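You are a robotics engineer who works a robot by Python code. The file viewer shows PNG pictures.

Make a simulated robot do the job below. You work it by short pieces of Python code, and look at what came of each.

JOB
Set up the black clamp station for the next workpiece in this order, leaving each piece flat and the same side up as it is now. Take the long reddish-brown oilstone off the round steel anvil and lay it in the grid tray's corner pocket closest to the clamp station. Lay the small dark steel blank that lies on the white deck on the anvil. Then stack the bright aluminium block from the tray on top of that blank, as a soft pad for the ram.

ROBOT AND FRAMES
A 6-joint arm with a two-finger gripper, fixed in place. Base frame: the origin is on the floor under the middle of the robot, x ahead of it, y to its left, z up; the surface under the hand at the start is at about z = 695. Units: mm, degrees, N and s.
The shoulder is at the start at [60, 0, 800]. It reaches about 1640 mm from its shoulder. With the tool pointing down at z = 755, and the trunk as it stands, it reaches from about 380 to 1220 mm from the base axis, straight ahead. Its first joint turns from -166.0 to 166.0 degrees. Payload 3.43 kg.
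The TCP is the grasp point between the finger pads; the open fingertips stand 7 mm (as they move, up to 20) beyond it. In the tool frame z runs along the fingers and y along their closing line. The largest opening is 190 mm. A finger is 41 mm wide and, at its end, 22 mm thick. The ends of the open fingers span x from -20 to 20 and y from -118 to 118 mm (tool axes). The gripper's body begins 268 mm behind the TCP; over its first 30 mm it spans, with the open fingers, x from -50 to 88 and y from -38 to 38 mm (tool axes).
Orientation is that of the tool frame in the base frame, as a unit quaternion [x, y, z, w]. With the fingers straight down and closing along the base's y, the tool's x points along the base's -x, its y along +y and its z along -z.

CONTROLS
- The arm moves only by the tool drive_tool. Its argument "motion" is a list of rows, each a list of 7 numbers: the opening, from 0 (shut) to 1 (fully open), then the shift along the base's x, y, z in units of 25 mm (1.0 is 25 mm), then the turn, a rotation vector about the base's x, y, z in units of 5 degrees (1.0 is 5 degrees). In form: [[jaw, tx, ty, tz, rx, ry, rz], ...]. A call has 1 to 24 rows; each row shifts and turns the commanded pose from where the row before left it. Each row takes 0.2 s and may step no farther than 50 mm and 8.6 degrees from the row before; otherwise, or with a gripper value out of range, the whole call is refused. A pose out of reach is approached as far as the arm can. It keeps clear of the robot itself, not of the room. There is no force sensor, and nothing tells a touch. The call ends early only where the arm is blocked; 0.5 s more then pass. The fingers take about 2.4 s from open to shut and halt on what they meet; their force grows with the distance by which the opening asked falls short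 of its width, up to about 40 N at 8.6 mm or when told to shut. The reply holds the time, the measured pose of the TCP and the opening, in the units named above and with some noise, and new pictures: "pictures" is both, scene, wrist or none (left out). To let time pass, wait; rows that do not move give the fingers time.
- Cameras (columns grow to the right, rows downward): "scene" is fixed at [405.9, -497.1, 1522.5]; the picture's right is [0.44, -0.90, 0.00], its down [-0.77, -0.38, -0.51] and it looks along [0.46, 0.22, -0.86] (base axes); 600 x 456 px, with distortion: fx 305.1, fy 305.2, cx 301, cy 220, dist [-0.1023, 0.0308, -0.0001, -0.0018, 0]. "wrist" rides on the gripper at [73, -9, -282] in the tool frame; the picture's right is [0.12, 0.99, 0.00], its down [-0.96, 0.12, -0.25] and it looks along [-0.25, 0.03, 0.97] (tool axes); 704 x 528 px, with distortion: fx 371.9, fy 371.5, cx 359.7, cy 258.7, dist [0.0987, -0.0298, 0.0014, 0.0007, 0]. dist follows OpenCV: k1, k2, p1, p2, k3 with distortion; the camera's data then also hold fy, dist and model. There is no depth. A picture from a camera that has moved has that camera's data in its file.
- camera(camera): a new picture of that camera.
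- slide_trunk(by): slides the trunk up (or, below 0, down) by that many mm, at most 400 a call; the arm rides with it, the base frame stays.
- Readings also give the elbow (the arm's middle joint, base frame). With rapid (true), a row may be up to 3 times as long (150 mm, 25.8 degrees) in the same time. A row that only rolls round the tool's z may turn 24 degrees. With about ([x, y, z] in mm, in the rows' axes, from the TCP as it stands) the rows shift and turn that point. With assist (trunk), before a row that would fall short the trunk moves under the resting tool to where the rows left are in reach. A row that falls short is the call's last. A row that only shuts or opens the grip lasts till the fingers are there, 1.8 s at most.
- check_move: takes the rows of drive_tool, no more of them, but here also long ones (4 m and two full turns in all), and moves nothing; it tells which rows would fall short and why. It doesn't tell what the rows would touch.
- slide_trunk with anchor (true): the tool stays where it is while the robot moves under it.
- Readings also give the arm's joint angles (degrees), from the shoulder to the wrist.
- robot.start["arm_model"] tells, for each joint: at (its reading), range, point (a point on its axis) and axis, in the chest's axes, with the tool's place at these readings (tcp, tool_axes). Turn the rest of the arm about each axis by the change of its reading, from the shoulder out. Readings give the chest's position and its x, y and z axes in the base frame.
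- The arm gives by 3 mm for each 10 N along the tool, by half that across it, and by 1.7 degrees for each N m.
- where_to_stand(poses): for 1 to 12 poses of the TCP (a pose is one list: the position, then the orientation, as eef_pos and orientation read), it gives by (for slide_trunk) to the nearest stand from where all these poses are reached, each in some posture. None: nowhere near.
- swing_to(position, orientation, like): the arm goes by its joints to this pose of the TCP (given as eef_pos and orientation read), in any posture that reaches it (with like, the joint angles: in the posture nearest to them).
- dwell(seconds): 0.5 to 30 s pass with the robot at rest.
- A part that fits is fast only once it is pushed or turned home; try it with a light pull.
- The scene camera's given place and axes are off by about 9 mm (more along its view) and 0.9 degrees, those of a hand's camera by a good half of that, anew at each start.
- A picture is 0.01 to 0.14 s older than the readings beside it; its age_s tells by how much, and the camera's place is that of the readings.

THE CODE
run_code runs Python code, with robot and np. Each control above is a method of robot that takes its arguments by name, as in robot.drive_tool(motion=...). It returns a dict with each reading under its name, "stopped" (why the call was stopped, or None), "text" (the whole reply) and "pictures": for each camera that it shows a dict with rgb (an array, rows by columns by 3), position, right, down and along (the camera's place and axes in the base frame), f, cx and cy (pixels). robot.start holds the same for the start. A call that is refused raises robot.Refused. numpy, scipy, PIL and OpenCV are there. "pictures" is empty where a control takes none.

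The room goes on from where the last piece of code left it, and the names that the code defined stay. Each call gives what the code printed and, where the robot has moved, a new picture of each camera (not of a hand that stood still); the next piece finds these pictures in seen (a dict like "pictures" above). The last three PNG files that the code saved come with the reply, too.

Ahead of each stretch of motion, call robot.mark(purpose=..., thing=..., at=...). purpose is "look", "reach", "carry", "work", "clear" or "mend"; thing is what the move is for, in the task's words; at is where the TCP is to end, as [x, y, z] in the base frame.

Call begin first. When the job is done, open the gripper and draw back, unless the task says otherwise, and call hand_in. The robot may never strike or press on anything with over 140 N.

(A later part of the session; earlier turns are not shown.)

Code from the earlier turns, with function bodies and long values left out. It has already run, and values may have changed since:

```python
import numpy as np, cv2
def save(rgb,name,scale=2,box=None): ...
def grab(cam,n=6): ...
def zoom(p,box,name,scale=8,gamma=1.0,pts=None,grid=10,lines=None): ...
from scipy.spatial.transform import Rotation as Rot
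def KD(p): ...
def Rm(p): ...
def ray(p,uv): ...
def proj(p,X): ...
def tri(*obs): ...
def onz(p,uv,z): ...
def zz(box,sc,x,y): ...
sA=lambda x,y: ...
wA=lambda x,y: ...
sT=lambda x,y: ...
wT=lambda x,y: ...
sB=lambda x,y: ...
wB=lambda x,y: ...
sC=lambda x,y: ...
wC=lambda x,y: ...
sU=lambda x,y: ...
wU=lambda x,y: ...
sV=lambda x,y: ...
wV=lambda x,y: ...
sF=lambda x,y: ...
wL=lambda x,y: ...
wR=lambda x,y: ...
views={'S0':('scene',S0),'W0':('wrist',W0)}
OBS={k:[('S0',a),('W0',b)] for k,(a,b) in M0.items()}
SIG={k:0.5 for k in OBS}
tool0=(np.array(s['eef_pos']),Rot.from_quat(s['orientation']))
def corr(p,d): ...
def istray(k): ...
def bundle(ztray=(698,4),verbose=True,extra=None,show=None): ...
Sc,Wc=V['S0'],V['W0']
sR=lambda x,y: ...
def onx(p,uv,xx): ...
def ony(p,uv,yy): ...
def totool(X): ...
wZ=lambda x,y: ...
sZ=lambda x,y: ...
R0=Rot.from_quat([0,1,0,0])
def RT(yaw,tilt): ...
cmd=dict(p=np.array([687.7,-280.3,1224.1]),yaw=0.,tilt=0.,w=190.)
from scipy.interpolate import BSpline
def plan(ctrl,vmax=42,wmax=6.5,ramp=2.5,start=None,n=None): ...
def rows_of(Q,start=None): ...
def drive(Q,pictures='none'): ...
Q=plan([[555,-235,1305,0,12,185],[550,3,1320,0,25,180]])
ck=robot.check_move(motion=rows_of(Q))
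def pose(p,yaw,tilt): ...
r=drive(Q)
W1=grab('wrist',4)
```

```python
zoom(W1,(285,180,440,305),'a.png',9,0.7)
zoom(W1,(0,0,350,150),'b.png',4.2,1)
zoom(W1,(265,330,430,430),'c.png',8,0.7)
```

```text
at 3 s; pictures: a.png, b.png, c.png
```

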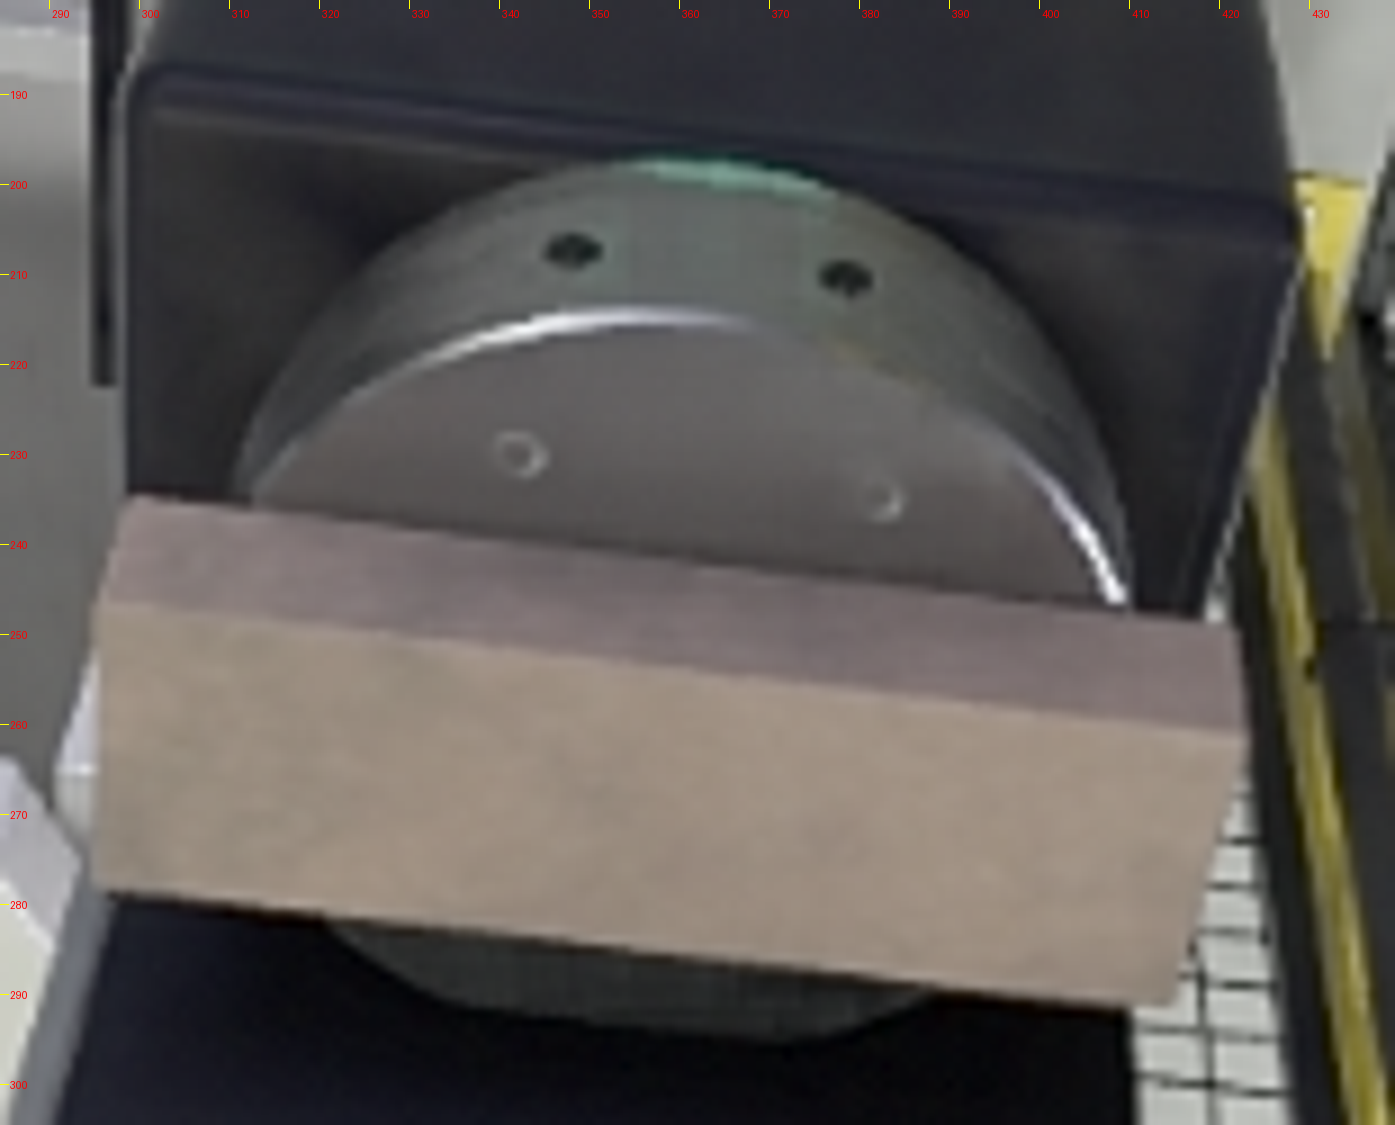

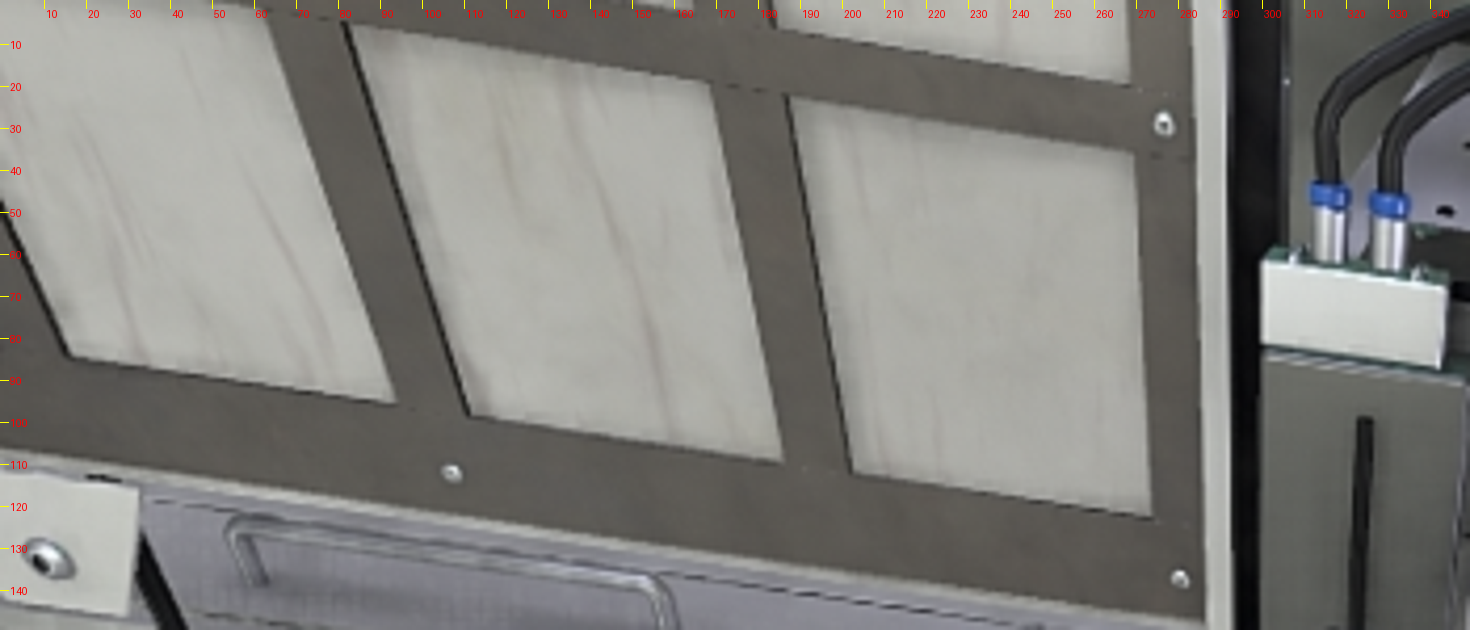

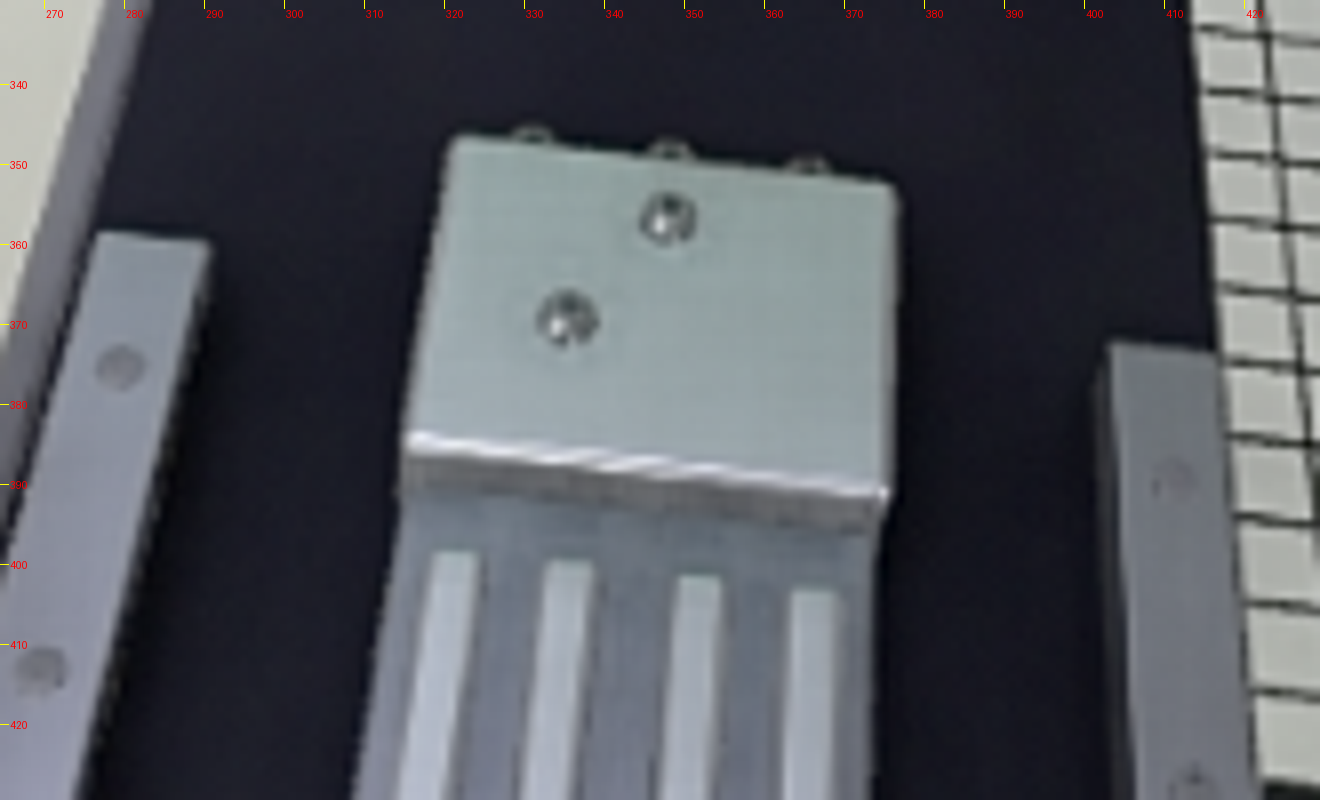

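```python
views['W1']=('wrist',W1)
a1=lambda x,y:zz((285,180),9,x,y); b1=lambda x,y:zz((0,0),4.2,x,y); c1=lambda x,y:zz((265,330),8,x,y); sR2=lambda x,y:zz((40,0),10,x,y)
def add(k,v,uv,sig=None):
    OBS.setdefault(k,[]); OBS[k]=[o for o in OBS[k] if o[0]!=v]+[(v,uv)]
    if sig: SIG[k]=sig
add('st_top_near','W1',a1(97,602)); add('st_top_far','W1',a1(90,888)); add('st_bot_near','W1',a1(127,493))
add('st_top_nearL','W1',a1(1250,738)); add('st_top_nearL','S0',sA(127,297))
add('st_top_farL','W1',a1(1175,1007)); add('st_top_farL','S0',sA(293,174))
add('st_bot_nearL','W1',a1(1238,625)); add('st_bot_nearL','S0',sA(188,381))
OBS['anv_hole']=[o for o in OBS['anv_hole'] if o[0]!='S0']; add('anv_hole','W1',a1(520,454),0.5)
add('anv_side','W1',a1(572,250)); add('anv_side','S0',sA(404,661))
for k,q in dict(screw1=(1180,578),screw2=(1164,124),screw3=(452,472),p_a=(1153,517),p_b=(848,472),p_c=(785,93),p_d=(1135,153),q_a=(784,462),q_b=(466,414),q_c=(342,20),q_d=(710,83),r_a=(397,404),r_b=(66,355),t_a=(1130,84),t_b=(772,28),tabs=(48,558),blue1=(1330,195),blue2=(1390,205),rod=(1366,418)).items(): add(k,'W1',b1(*q))
add('ram1','W1',c1(668,219),0.8); add('ram1','S0',sR2(443,215))
add('ram2','W1',c1(568,320),0.8); add('ram2','S0',sR2(432,110))
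add('ram3','W1',c1(450,135),0.8); add('ram3','S0',sR2(615,332))
add('rail','W1',c1(97,231),0.8); add('rail','S0',sR2(815,252))
x,V,P=bundle(ztray=(699,5),show=['st','anv','p_','bl_','al','screw','ra'])
Sc,Wc,W1c=V['S0'],V['W0'],V['W1']
print(onx(W1c,(350,527),620),onx(W1c,(350,527),560),onx(W1c,(350,527),690))
```

```text
cost 22.799697902423834 129
[3.41, 4.19, -4.4, -0.59, 0.67, 0.39, -0.66, -1.51, -1.55, 0.28, 0.07, -0.19, 698.92, 18.34, 87.04, -34.47]
[1.89, 2.22, 2.56, 0.25, 0.19, 0.14, 0.98, 1.3, 2.51, 0.23, 0.15, 0.15, 2.78, 0.55, 1.07, 3.32]
st_top_near [ 628.2  -69.6 1205.6] [1.3 0.9 2.2] [0.5, 0.5, 0.5]
st_top_far [ 677.6  -69.8 1206.4] [1.3 0.9 2.3] [0.5, 0.2, 0.2]
st_bot_near [ 628.4  -69.3 1182.1] [1.3 0.9 2.2] [0.5, 0.4, 0.3]
st_bot_far [ 677.8  -69.5 1182.5] [1.4 1.7 2.9] [0.1, 0.0]
anv_hole [ 615.   -18.1 1181.2] [1.5 1.  2.2] [0.0, 0.0]
screw1 [ 711.  -195.4  703.3] [2.8 1.7 3.9] [0.2, 0.2, 0.1]
screw2 [ 502.2 -195.1  702.7] [2.6 1.5 3.5] [0.3, 0.3, 0.2]
screw3 [ 711.4 -574.5  700.9] [2.7 2.5 4.1] [0.2, 0.3, 0.2]
p_a [ 681.3 -210.3  698.9] [2.8 1.7 2.8] [0.2, 0.4, 0.3]
p_b [ 680.7 -367.2  699. ] [2.7 1.8 2.8] [0.1, 0.6, 0.6]
p_c [ 515.3 -367.3  698.9] [2.5 1.7 2.8] [0.6, 0.1, 0.3]
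p_d [ 515.9 -210.1  698.9] [2.6 1.6 2.8] [0.3, 0.2, 0.2]
bl_top_near [1056.8 -461.3  937.8] [4.  2.1 5.1] [0.3, 0.2]
bl_top_far [1098.9 -443.4  935.1] [4.4 2.2 5.3] [0.1, 0.1]
bl_bot_near [1056.8 -460.7  912.9] [4.1 2.2 5.2] [0.1, 0.1]
bl_bot_far [1095.8 -442.5  913.6] [4.5 2.2 5.5] [0.2, 0.1]
al1 [ 463.9 -444.3  719. ] [2.5 1.9 4.8] [0.2, 0.1]
al2 [ 449.8 -485.5  717.7] [2.6 2.  4.7] [0.2, 0.1]
al3 [ 356.3 -451.7  722.1] [2.7 2.  4.6] [0.2, 0.1]
al4 [ 371.1 -410.8  719.2] [2.7 1.9 4.7] [0.0, 0.0]
screw4 [ 710.9 -955.2  701. ] [3.  4.9 5.1] [0.1, 0.1]
st_top_nearL [ 628.7   79.9 1205.8] [1.9 1.2 2.5] [0.1, 0.2]
st_top_farL [ 676.9   79.9 1206.1] [2.  1.2 2.6] [0.1, 0.1]
st_bot_nearL [ 627.6   79.8 1183.7] [1.9 1.2 2.5] [0.3, 0.6]
anv_side [ 592.2  -14.4 1166.4] [1.6 1.  2.3] [0.1, 0.1]
ram1 [ 697.1    5.  1298.6] [1.9 1.2 2.6] [0.1, 0.1]
ram2 [ 697.2   -6.7 1315.5] [1.9 1.2 2.6] [0.1, 0.2]
ram3 [ 696.4  -25.7 1288.5] [1.9 1.2 2.6] [0.6, 0.9]
rail [ 704.1  -70.1 1304.3] [1.8 1.1 2.6] [0.2, 0.3]
[ 620.    12.3 1468.4] [ 560.     7.9 1486. ] [ 690.    17.3 1447.8]
at 3 s; pictures: none, as the robot has not moved
```

```python
Q=plan([[632,4.6,1264,0,25,179],[659.3,4.6,1208,0,25,178]],vmax=32)
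print(Q)
r=drive(Q)
W2=grab('wrist',3); S2=grab('scene',3)
zoom(W2,(180,170,560,350),'a.png',3.8,0.8,grid=20)
zoom(S2,(0,20,190,160),'b.png',7,0.8)
```

```text
[[ 559.6    3.2 1313.3    0.    25.   179.9]
 [ 578.4    3.5 1299.3    0.    25.   179.6]
 [ 600.9    3.9 1280.6    0.    25.   179.3]
 [ 622.     4.3 1260.2    0.    25.   178.9]
 [ 640.9    4.5 1237.9    0.    25.   178.5]
 [ 653.8    4.6 1218.3    0.    25.   178.2]
 [ 659.3    4.6 1208.     0.    25.   178. ]]
t 4.7 pos [660.5, 4.4, 1207.4] err [ 1.2 -0.2 -0.6] rot err [0.14, 0.18, -0.09] w 178.7 J [-0.5, -10.6, 0.0, 97.0, -0.1, 68.8, 0.7] elbow [-24.7, -3.3, 1502.7] trunk [-175.0, 65.0] stopped None
at 5 s; pictures: scene, wrist, a.png, b.png
```

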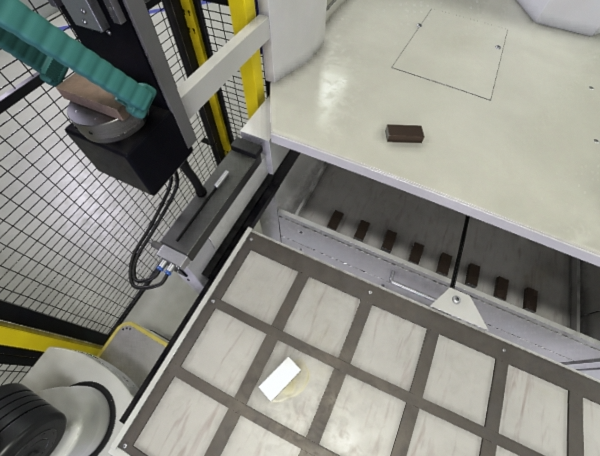

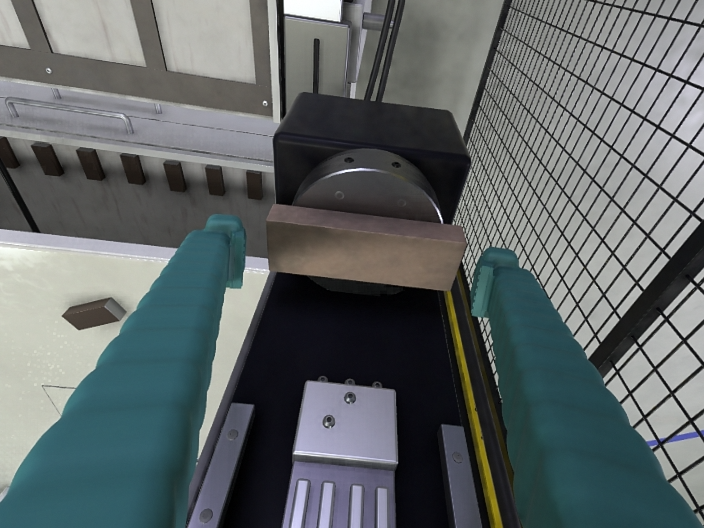

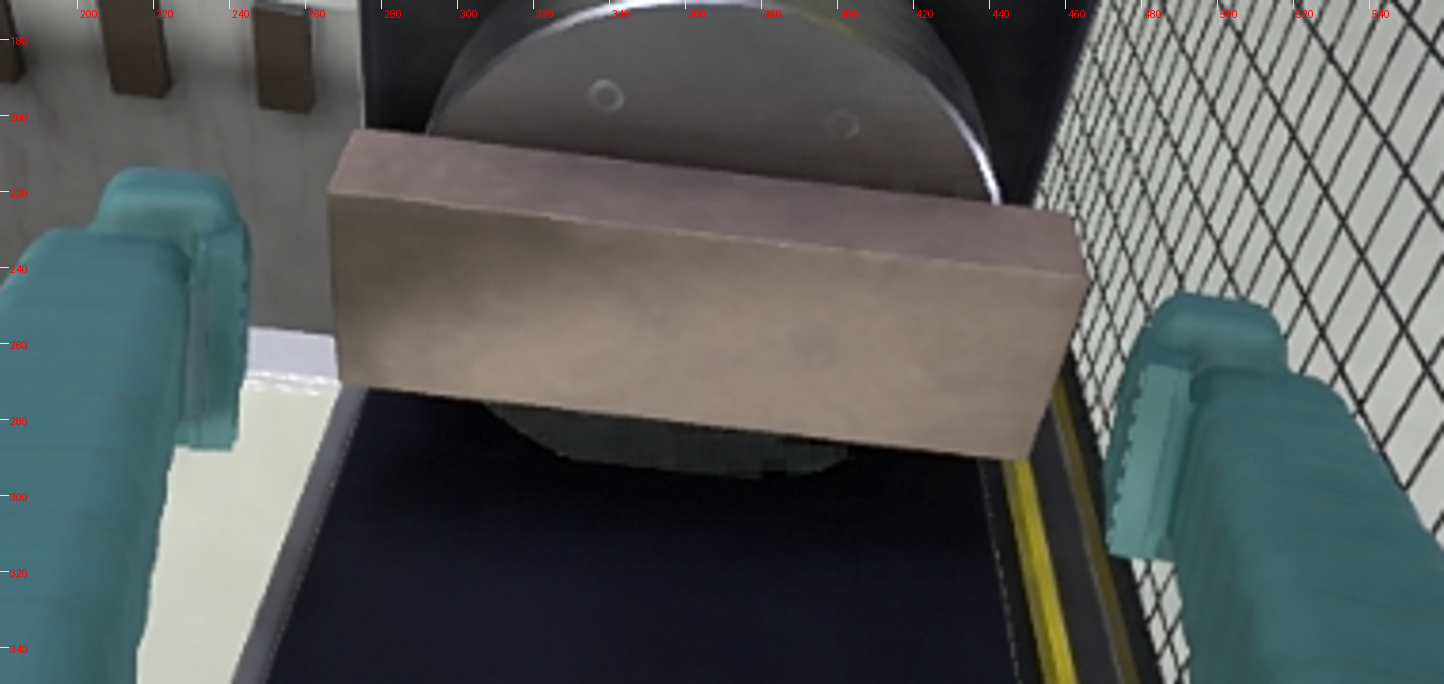

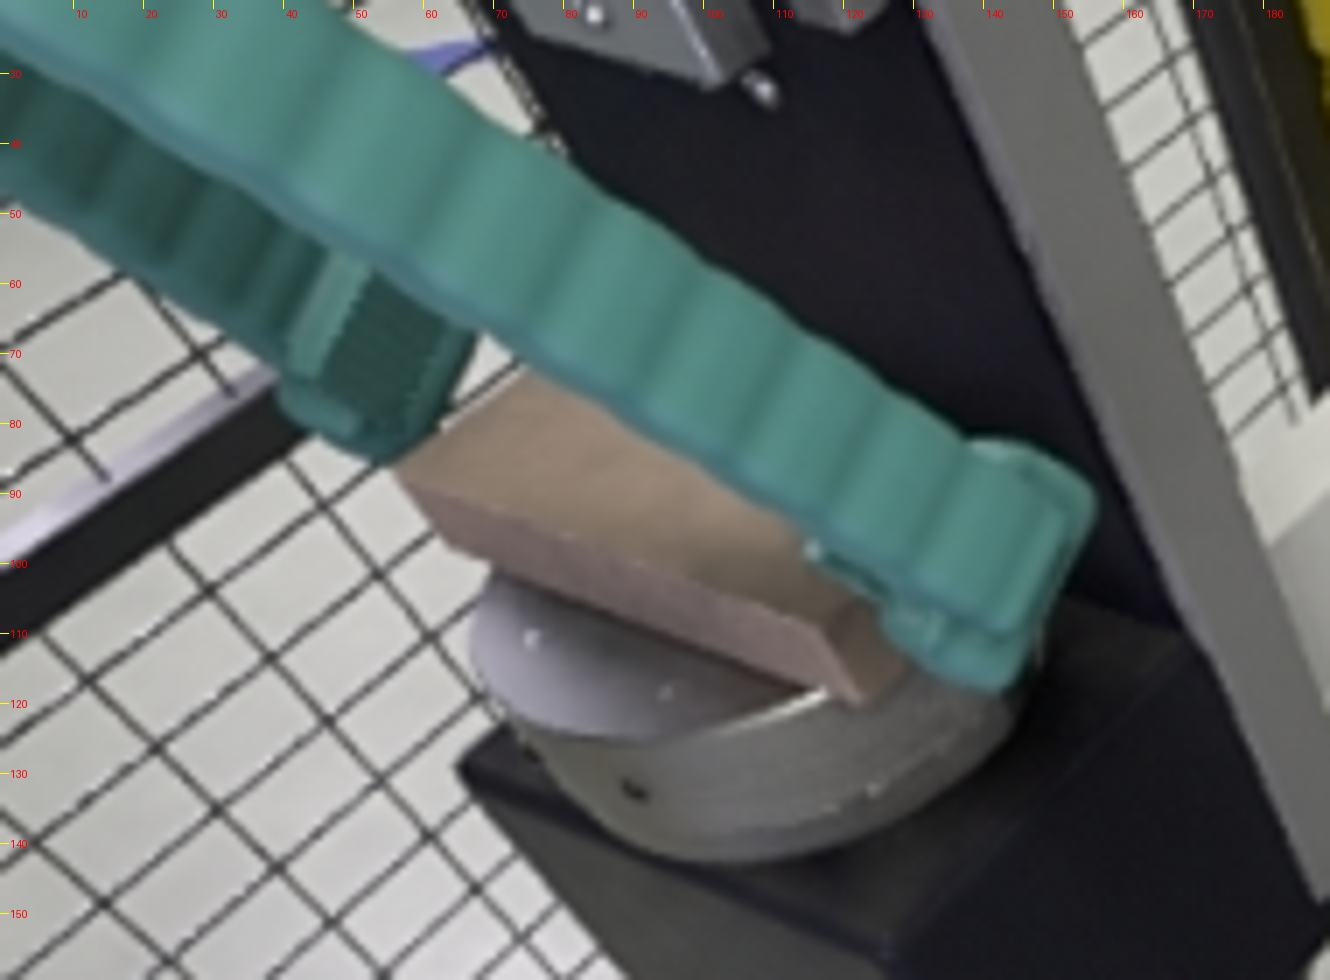

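```python
zoom(W2,(50,285,135,340),'a.png',14,0.7,grid=5)
zoom(W2,(0,0,350,130),'b.png',4.2,1)
zoom(W2,(285,365,410,440),'c.png',8,0.7)
```

```text
at 5 s; pictures: a.png, b.png, c.png
```

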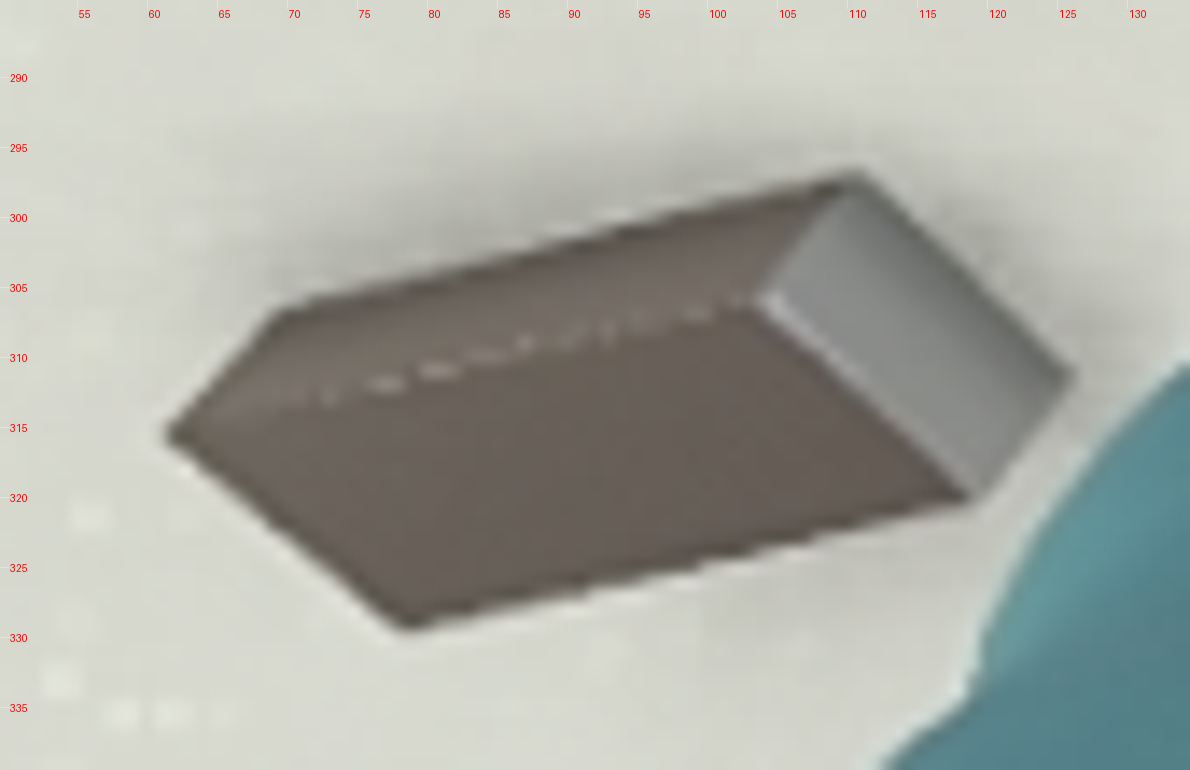

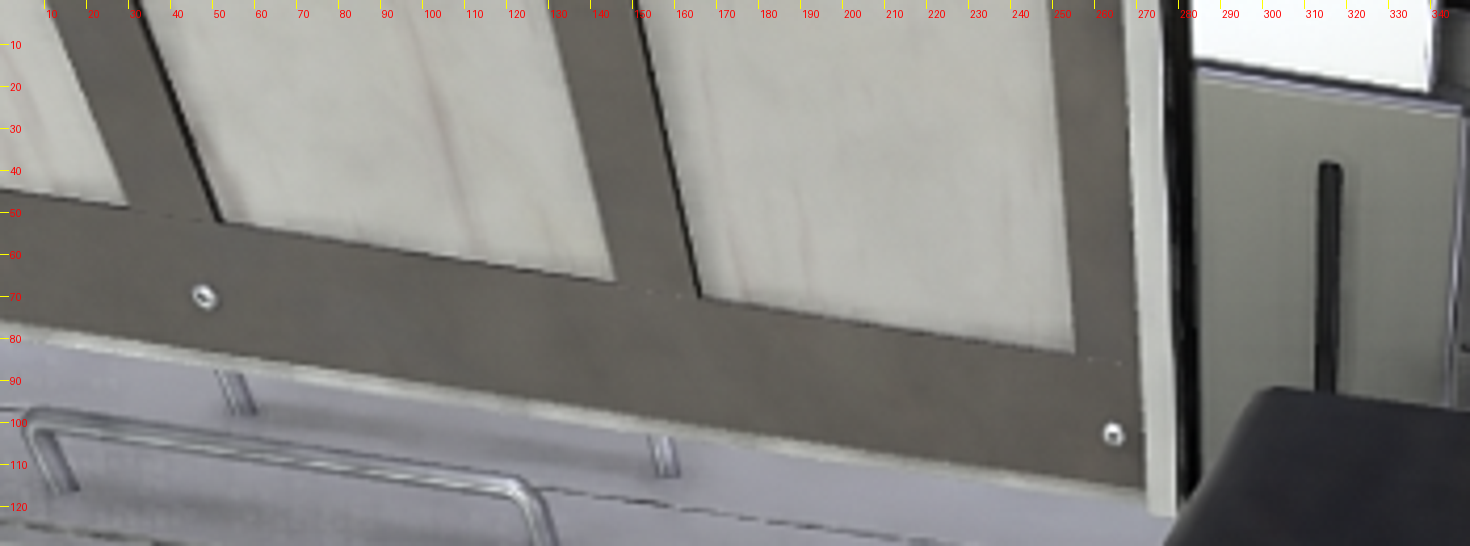

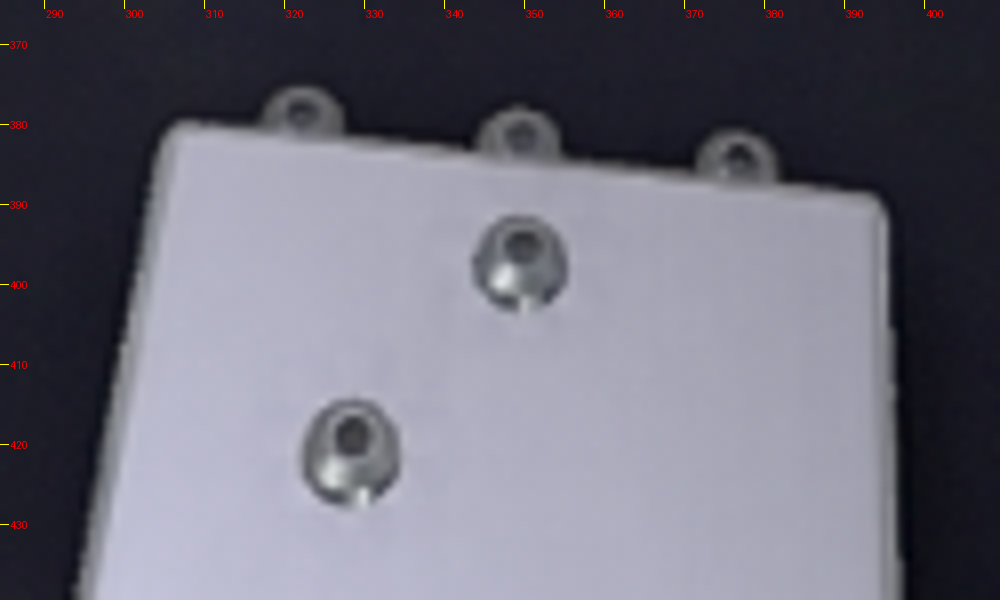

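```python
views['W2']=('wrist',W2)
a2=lambda x,y:zz((180,170),3.8,x,y); b2=lambda x,y:zz((0,0),4.2,x,y); c2=lambda x,y:zz((285,365),8,x,y); d2=lambda x,y:zz((50,285),14,x,y)
for k,q in dict(st_top_near=(328,191),st_top_far=(340,383),st_bot_near=(356,128),st_top_nearL=(1089,278),st_top_farL=(1029,460),st_bot_nearL=(1073,213),anv_hole=(605,96)).items(): add(k,'W2',a2(*q))
add('anv_hole2','W2',a2(842,124)); add('anv_hole2','W1',a1(879,498))
for k,q in dict(screw1=(1113,434),screw3=(204,296),p_a=(1075,353),p_b=(697,297),q_a=(617,282),q_b=(217,222),r_a=(130,207),rod=(1330,162)).items(): add(k,'W2',b2(*q))
add('ram1','W2',c2(521,264)); add('ram2','W2',c2(352,453))
for k,q in dict(bl_top_near=(762,298),bl_top_far=(979,502),bl_bot_near=(857,167),bl_bot_far=(1078,376),bl_top_near2=(160,434),bl_top_far2=(402,633),bl_bot_near2=(277,311)).items(): add(k,'W2',d2(*q))
add('bl_top_near2','S0',sB(793,398)); add('bl_top_far2','S0',sB(745,221)); add('bl_bot_near2','S0',sB(748,497))
x,V,P=bundle(ztray=(699,5),show=['st','anv','p_','bl_','al'])
Sc=V['S0']
def toolof(r): return np.array(r['eef_pos']),Rot.from_quat(r['orientation'])
p2,R2=toolof(r)
for k in P:
    if k.startswith('st'): print(k,R2.inv().apply(P[k]-p2))
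```

```text
cost 31.81441156214332 175
[2.48, 4.02, -4.9, -0.54, 0.78, 0.46, -0.25, -1.53, -2.42, 0.19, 0.01, -0.07, 700.37, 18.33, 86.9, -35.67]
[1.72, 2.09, 2.24, 0.2, 0.16, 0.13, 0.83, 1.23, 2.06, 0.17, 0.11, 0.14, 2.57, 0.56, 1.05, 2.89]
st_top_near [ 629.2  -69.4 1206.3] [1.2 0.7 1.8] [0.5, 0.9, 0.1, 0.5]
st_top_far [ 678.4  -69.4 1206.7] [1.2 0.7 1.8] [0.4, 0.1, 0.8, 0.4]
st_bot_near [ 629.1  -69.2 1182.9] [1.2 0.7 1.8] [0.5, 0.2, 0.6, 0.2]
st_bot_far [ 678.4  -69.5 1183.3] [1.3 1.6 2.6] [0.0, 0.0]
anv_hole [ 615.5  -18.6 1182.3] [1.3 0.8 1.8] [0.4, 0.3, 0.5]
p_a [ 682.2 -210.6  700.3] [2.2 1.3 2.6] [0.2, 0.4, 0.4, 0.1]
p_b [ 681.7 -367.9  700.5] [2.1 1.4 2.6] [0.2, 0.9, 0.4, 0.5]
p_c [ 516.  -367.1  700.3] [2.  1.4 2.6] [0.6, 0.1, 0.4]
p_d [ 517.  -210.   700.3] [2.  1.3 2.6] [0.4, 0.2, 0.3]
bl_top_near [1059.6 -462.6  936.4] [2.5 1.8 3.1] [0.4, 0.4, 0.2]
bl_top_far [1098.4 -444.4  937.2] [2.6 1.8 3.2] [0.1, 0.2, 0.2]
bl_bot_near [1057.2 -461.8  913.8] [2.5 1.8 3.2] [0.2, 0.1, 0.2]
bl_bot_far [1097.6 -443.7  913.5] [2.7 1.8 3.3] [0.3, 0.1, 0.1]
al1 [ 464.5 -444.   719.9] [2.1 1.6 4.7] [0.2, 0.1]
al2 [ 450.4 -485.2  718.7] [2.1 1.8 4.7] [0.2, 0.1]
al3 [ 356.9 -451.2  723. ] [2.3 1.7 4.6] [0.2, 0.1]
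al4 [ 371.8 -410.3  720. ] [2.2 1.6 4.7] [0.0, 0.0]
st_top_nearL [ 629.5   79.6 1206.4] [1.7 1.  2.1] [0.3, 0.3, 0.3]
st_top_farL [ 678.3   80.2 1206.7] [1.8 1.  2.1] [0.3, 0.0, 0.2]
st_bot_nearL [ 628.8   79.8 1184.3] [1.7 1.  2.1] [0.5, 0.5, 0.1]
anv_side [ 593.   -14.4 1167. ] [1.5 0.9 2. ] [0.1, 0.2]
anv_hole2 [ 614.5   29.2 1183.9] [3.9 1.1 6.4] [0.1, 0.2]
bl_top_near2 [1098.5 -551.9  937.4] [3.1 2.4 3.3] [0.1, 0.1]
bl_top_far2 [1139.1 -534.3  937. ] [3.3 2.4 3.4] [0.0, 0.1]
bl_bot_near2 [1099.  -552.   913.4] [3.1 2.4 3.3] [0.0, 0.1]
st_top_near [ 28.7 -73.8 -12.3]
st_top_far [-16.2 -73.8   8. ]
st_bot_near [ 38.6 -73.7   9. ]
st_bot_far [ -6.3 -74.   29.3]
st_top_nearL [ 28.7  75.1 -12. ]
st_top_farL [-15.7  75.9   8.2]
st_bot_nearL [38.7 75.3  7.7]
at 5 s; pictures: none, as the robot has not moved
```

```python
def grip(w):
    return drive([[*cmd['p'],cmd['yaw'],cmd['tilt'],w]])
r=grip(0)
W3=grab('wrist',3); S3=grab('scene',3); r3=r
zoom(W3,(180,170,560,350),'a.png',3.8,0.8,grid=20)
zoom(S3,(0,20,190,160),'b.png',7,0.8)
```

```text
t 6.5 pos [660.3, 4.9, 1207.4] err [ 1.   0.3 -0.6] rot err [0.16, 0.18, -0.2] w 151.8 J [-0.6, -10.6, 0.0, 97.0, -0.1, 68.8, 0.8] elbow [-24.7, -3.3, 1502.7] trunk [-175.0, 65.0] stopped None
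at 7 s; pictures: scene, wrist, a.png, b.png
```

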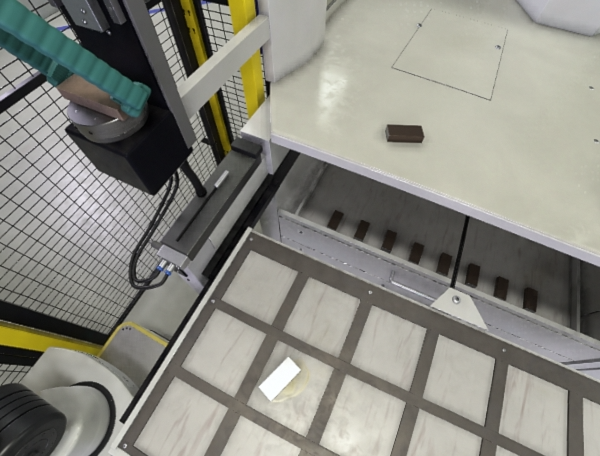

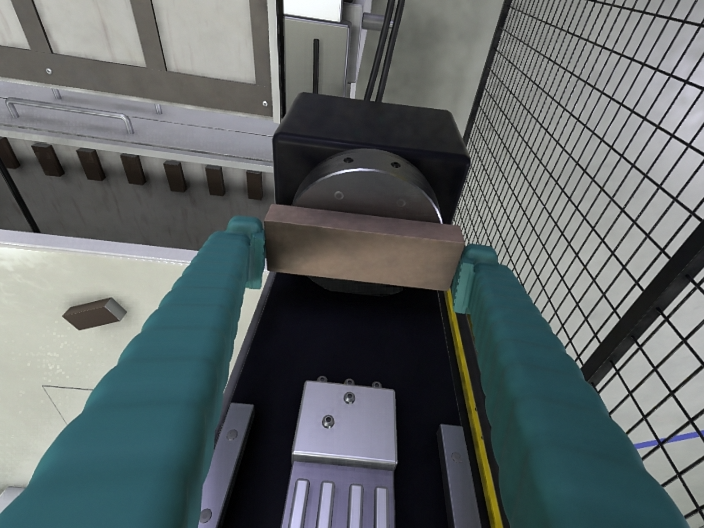

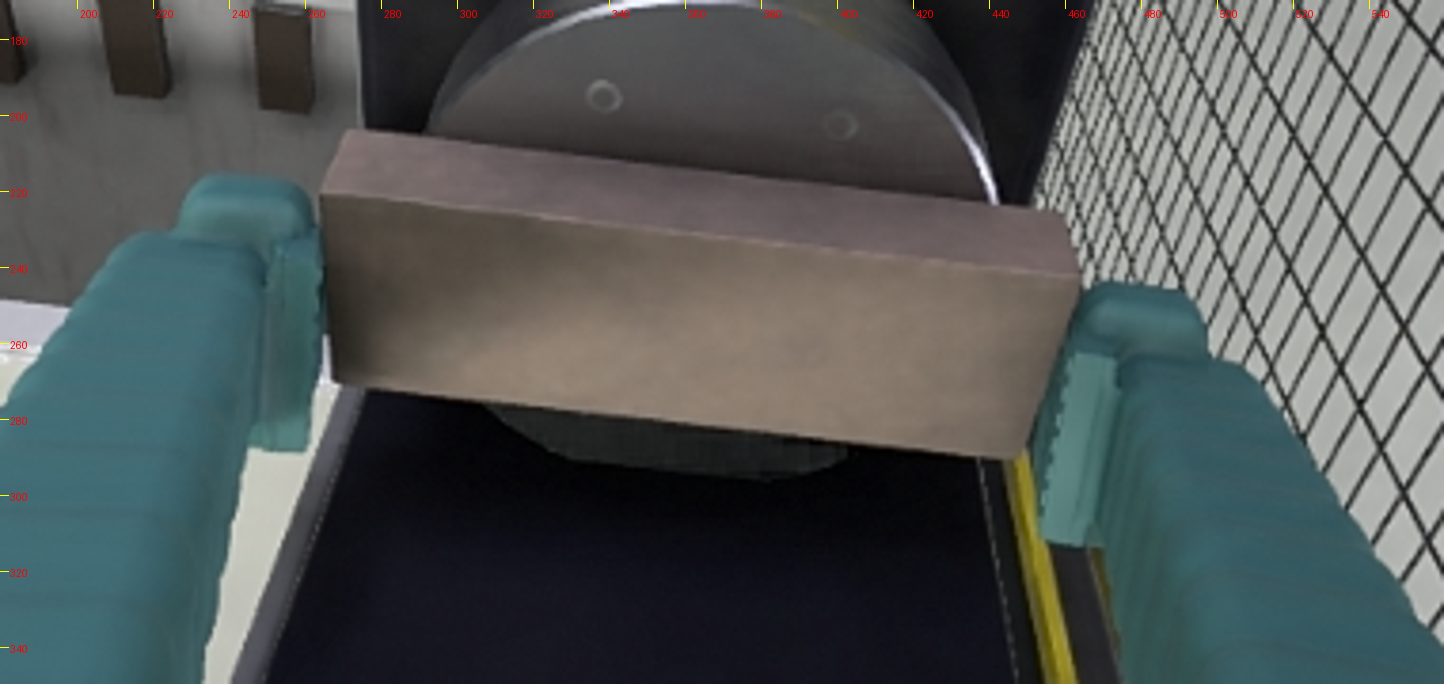

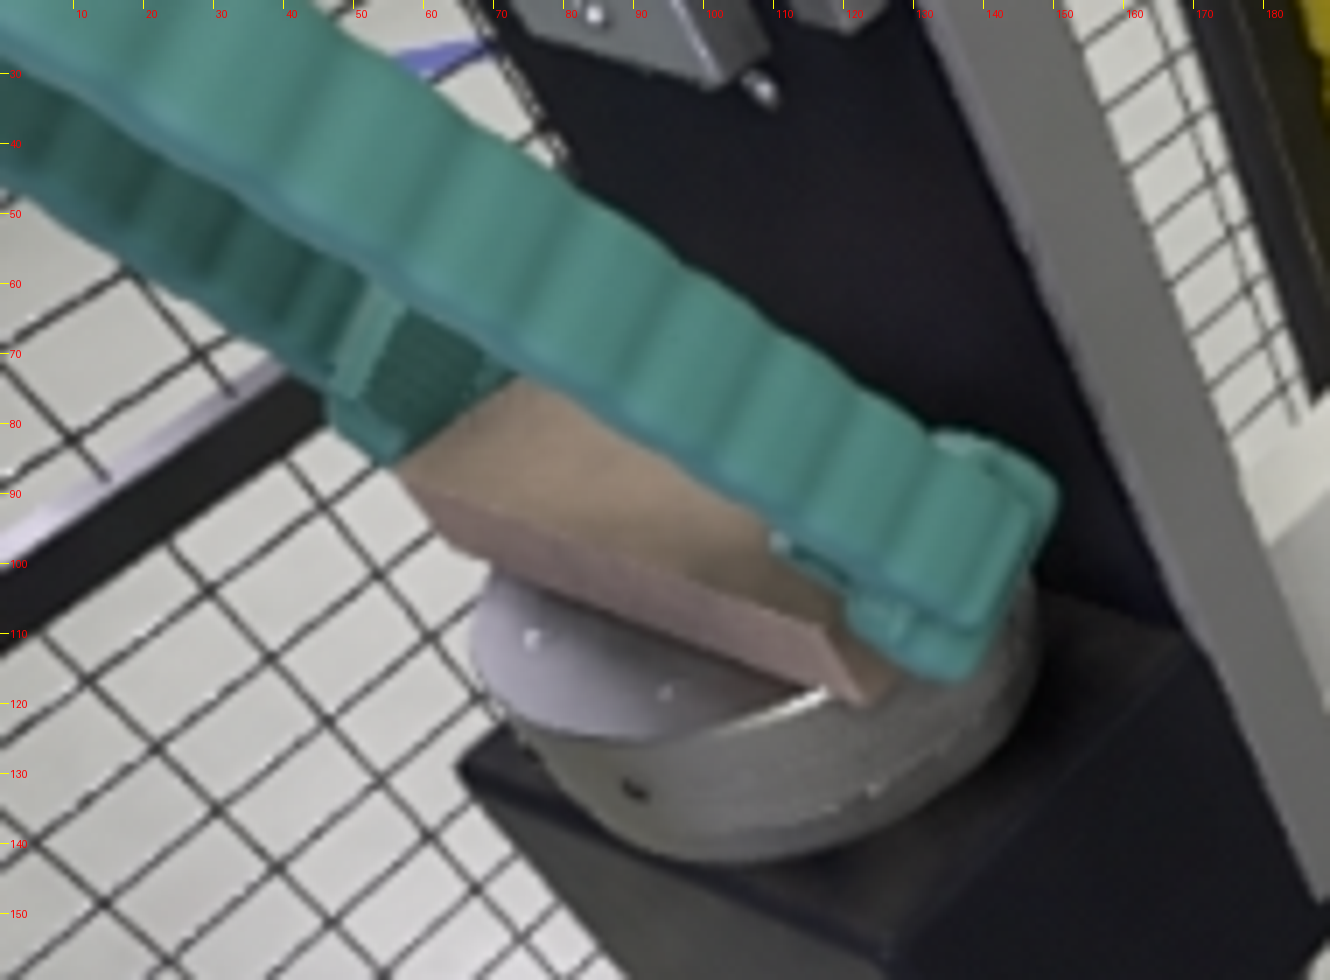

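```python
BOX=dict(base=(592,720,-78,90,1000,1133),anvil=(591,718,-60,70,1131,1183),column=(717,790,-82,95,990,1900),rails=(703,720,-72,82,1300,1900),ram=(694,720,-27,37,1275,1900),over=(585,720,-85,95,1475,1900),
 rod=(660,740,-100,-50,850,1000),slide=(480,960,-140,-40,600,865),hose=(380,620,-120,80,600,870),bar=(730,1200,-115,-50,1060,1180),deck=(930,1600,-1500,-130,850,914),tray=(100,745,-1400,-165,600,702),post=(1130,1500,-260,-100,914,1900),scenecam=(376,436,-527,-467,1492,1560))
def dbox(X,b):
    lo=np.array(b[0::2]);hi=np.array(b[1::2]); return np.linalg.norm(np.maximum(0,np.maximum(lo-X,X-hi)),axis=1)
def handpts(w,held=None):
    w=max(w,held[0] if held else 0); h=w/2; ext=20-13*(h/95)**2; pts=[]
    for sy in(-1,1):
        for xx in(-20,20):
            for yy in(h,h+22): pts+=[[xx,sy*yy,ext-2,0],[xx,sy*yy,ext-35,0]]
        for f in np.linspace(0,1,12):
            pts.append([0,sy*((h+20)*(1-f)+24*f),(ext-25)*(1-f)-268*f,17])
    for xx in(-50,20,88):
        for yy in(-38,38): pts.append([xx,yy,-268,0]); pts.append([xx*1.1,yy*1.3,-310,0])
    pts+=[[0,0,-345,60],[0,0,-415,75]]
    return np.array(pts,float)
def clearance(Q,held=None,thr=40):
    best={}
    for i,q in enumerate(Q):
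        R=RT(q[3],q[4]); H=handpts(q[5],held); X=q[:3]+R.apply(H[:,:3]); rad=H[:,3]
        wr=X[-1]; az=wr[:2]/np.linalg.norm(wr[:2]); rr=np.linalg.norm(wr[:2])-60; zz_=wr[2]-800; D=np.hypot(rr,zz_)
        a=np.arctan2(zz_,rr)+np.arccos(np.clip((709**2+D**2-520**2)/(2*709*D),-1,1)); el=np.r_[az*(60+709*np.cos(a)),800+709*np.sin(a)]
        F=np.array([el*(1-f)+wr*f for f in np.linspace(0,1,10)])
        parts={'hand':(X,rad),'arm':(F,np.full(10,80.))}
        if held: parts['held']=(q[:3]+R.apply(held[1]),np.zeros(len(held[1])))
        for pn,(Y,ra) in parts.items():
            for k,b in BOX.items():
                d=(dbox(Y,b)-ra).min()
                if d<best.get((pn,k),(thr,))[0]: best[(pn,k)]=(round(float(d),1),i)
    print(best)
def boxpts(c,L,Wd,Ht,yaw,ptool,Rtool):
    g=np.array([[a*L/2,b*Wd/2,h*Ht/2] for a in np.linspace(-1,1,7) for b in(-1,0,1) for h in(-1,1)])
    return Rtool.inv().apply(Rot.from_euler('z',yaw,degrees=True).apply(g)+c-ptool)
p3,R3=toolof(r3)
heldS=(152,boxpts(np.array([653.8,4.6,1194.6]),150,50,24,90,p3,R3))
robot.mark(purpose='carry',thing='oilstone',at=[599,-283,720])
Q=plan([[659.3,4.6,1228,0,25,0],[650,2,1242,0,25,0]],vmax=12); print(Q); clearance(Q,heldS)
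r=drive(Q)
W4=grab('wrist',3); S4=grab('scene',3)
zoom(W4,(180,170,560,350),'a.png',3.8,0.8,grid=20)
zoom(S4,(0,0,190,140),'b.png',7,0.8)
```

```text
[[ 659.2    4.6 1212.2    0.    25.     0. ]
 [ 658.3    4.3 1220.6    0.    25.     0. ]
 [ 655.6    3.6 1230.8    0.    25.     0. ]
 [ 652.2    2.6 1238.4    0.    25.     0. ]
 [ 650.     2.  1242.     0.    25.     0. ]]
{('hand', 'anvil'): (16.0, 0), ('hand', 'column'): (35.6, 0), ('hand', 'over'): (0.0, 0), ('arm', 'over'): (21.2, 0), ('held', 'anvil'): (4.2, 0), ('held', 'column'): (39.0, 0)}
t 7.9 pos [649.9, 1.5, 1241.6] err [-0.1 -0.5 -0.4] rot err [0.27, 0.18, -0.17] w 151.8 J [-0.1, -10.9, 0.0, 93.4, 0.1, 72.6, 0.3] elbow [-27.7, 0.3, 1501.7] trunk [-175.0, 65.0] stopped None
at 8 s; pictures: scene, wrist, a.png, b.png
```

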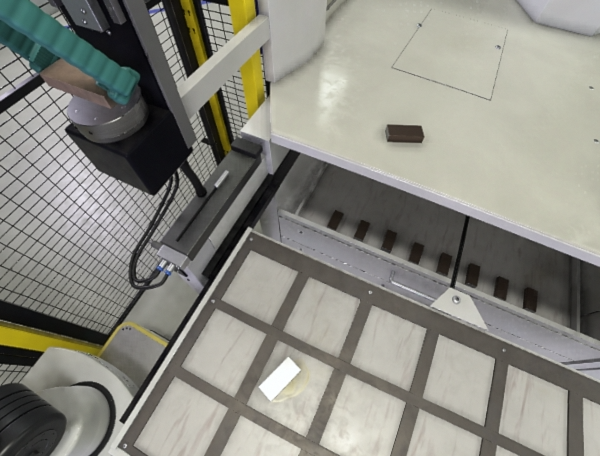

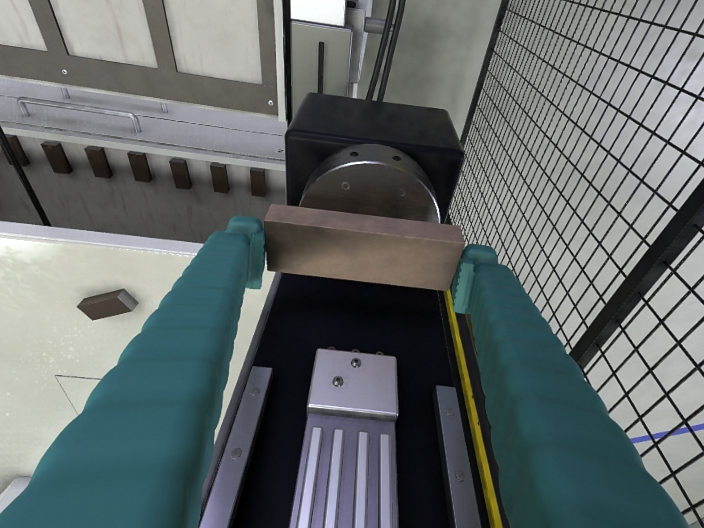

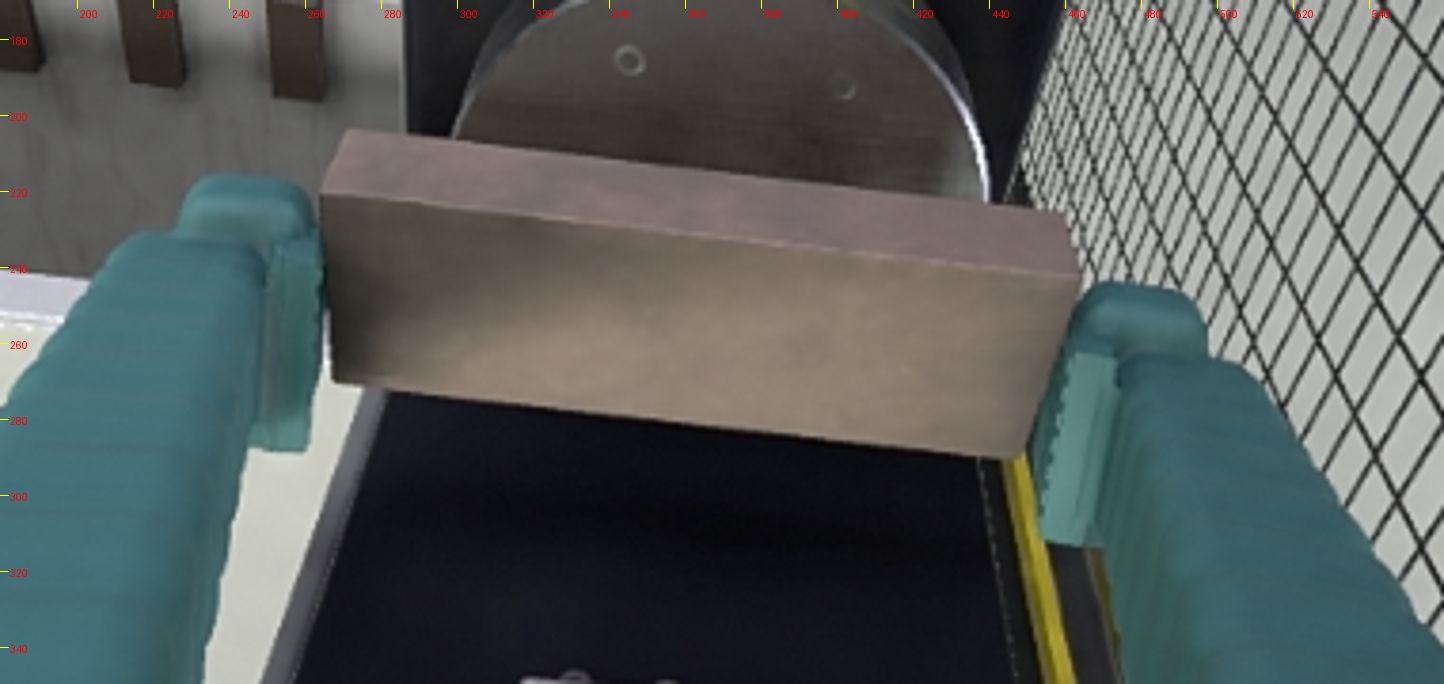

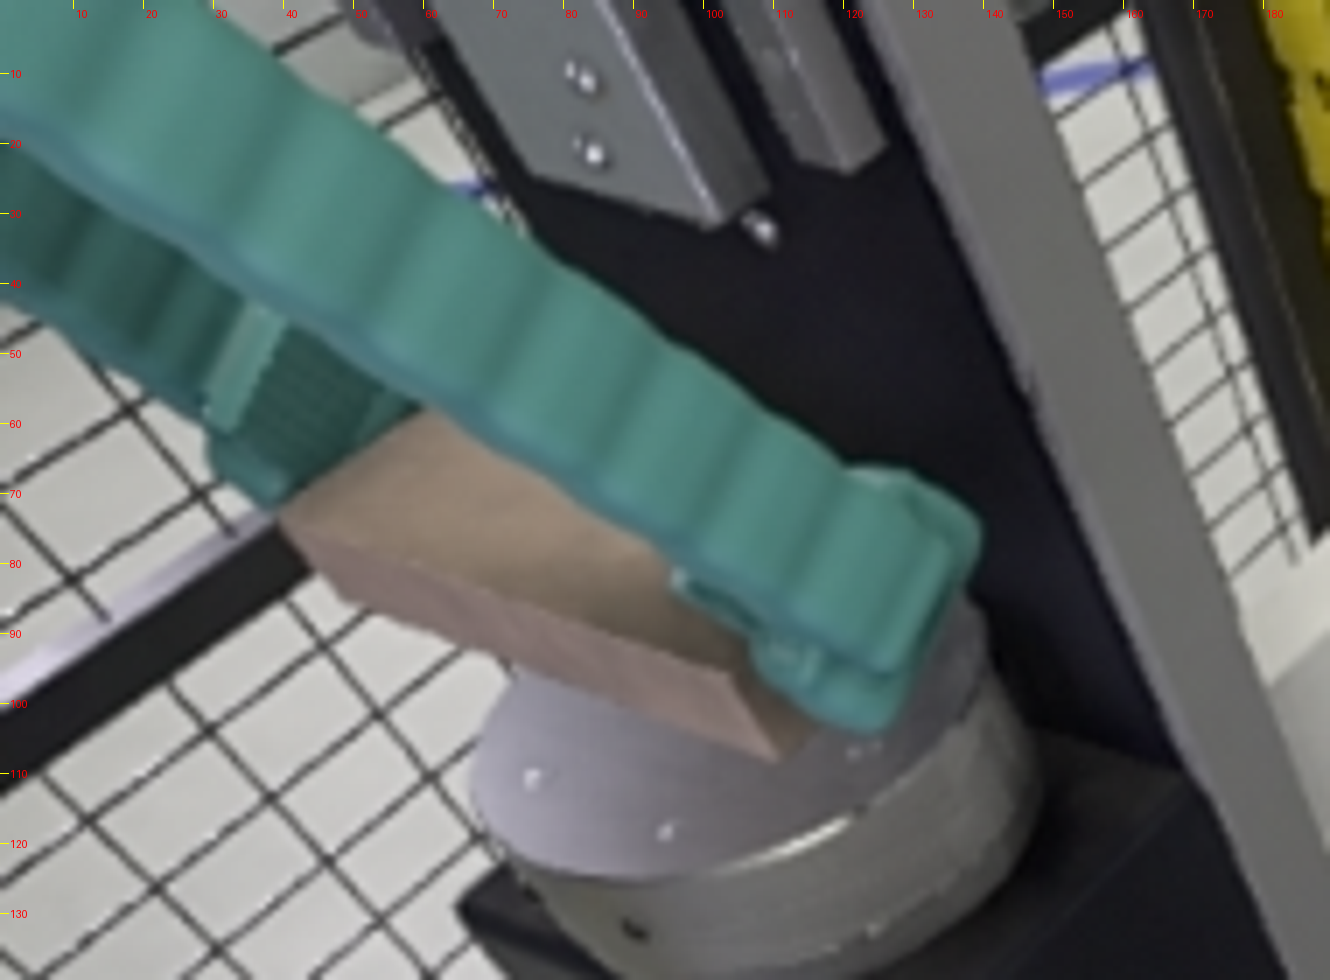

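```python
Q=plan([[595,-70,1255,0,25,0],[575,-290,1240,28,25,0],[599,-295,1000,90,25,0],[599,-283,775,90,25,0]],vmax=42,wmax=6.5,ramp=3); print(len(Q));print(Q); clearance(Q,heldS,80)
print(robot.check_move(motion=rows_of(Q)[:24])['text'])
```

```text
23
[[ 642.1   -8.9 1243.8    0.1   25.     0. ]
 [ 627.8  -31.8 1246.8    0.7   25.     0. ]
 [ 610.4  -68.5 1249.5    2.7   25.     0. ]
 [ 597.7 -107.1 1250.2    5.9   25.     0. ]
 [ 589.2 -147.  1249.3   10.    25.     0. ]
 [ 584.3 -187.3 1246.9   15.    25.     0. ]
 [ 581.6 -224.  1238.5   21.1   25.     0. ]
 [ 580.6 -249.2 1224.7   27.4   25.     0. ]
 [ 580.6 -266.7 1207.6   33.7   25.     0. ]
 [ 581.4 -278.6 1188.1   40.1   25.     0. ]
 [ 582.8 -286.4 1166.7   46.4   25.     0. ]
 [ 584.7 -290.8 1144.    52.7   25.     0. ]
 [ 587.  -292.5 1120.1   59.    25.     0. ]
 [ 589.4 -292.9 1093.1   65.3   25.     0. ]
 [ 591.9 -292.9 1059.5   71.6   25.     0. ]
 [ 594.1 -292.4 1019.2   77.4   25.     0. ]
 [ 595.8 -291.5  978.5   81.8   25.     0. ]
 [ 597.1 -290.3  937.8   85.1   25.     0. ]
 [ 598.  -288.8  897.1   87.4   25.     0. ]
 [ 598.6 -287.   856.4   88.9   25.     0. ]
 [ 598.9 -285.1  815.7   89.7   25.     0. ]
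 [ 599.  -283.7  788.6   90.    25.     0. ]
 [ 599.  -283.   775.    90.    25.     0. ]]
{('hand', 'anvil'): (43.6, 0), ('hand', 'column'): (52.7, 0), ('hand', 'rails'): (59.1, 0), ('hand', 'ram'): (52.8, 0), ('hand', 'over'): (10.8, 0), ('arm', 'over'): (38.3, 0), ('held', 'anvil'): (35.7, 0), ('held', 'column'): (56.0, 0), ('held', 'rails'): (70.7, 0), ('held', 'ram'): (46.2, 0), ('held', 'bar'): (79.4, 0), ('hand', 'scenecam'): (-18.9, 11), ('arm', 'scenecam'): (-23.9, 11), ('hand', 'tray'): (55.8, 22), ('held', 'tray'): (47.9, 22)}
would fall short: row 6, 7, 8, 9, 10, 11, 12, 13, 14, 15, 16, 17, 18, 19, 20, 21 (row 6: the arm would meet the robot's body; short by 22.0 mm and 3.0 degrees; another posture of the arm reaches the last pose; with assist the robot looks for a place from which the rows are in reach)
at 8 s; pictures: scene, wrist
```

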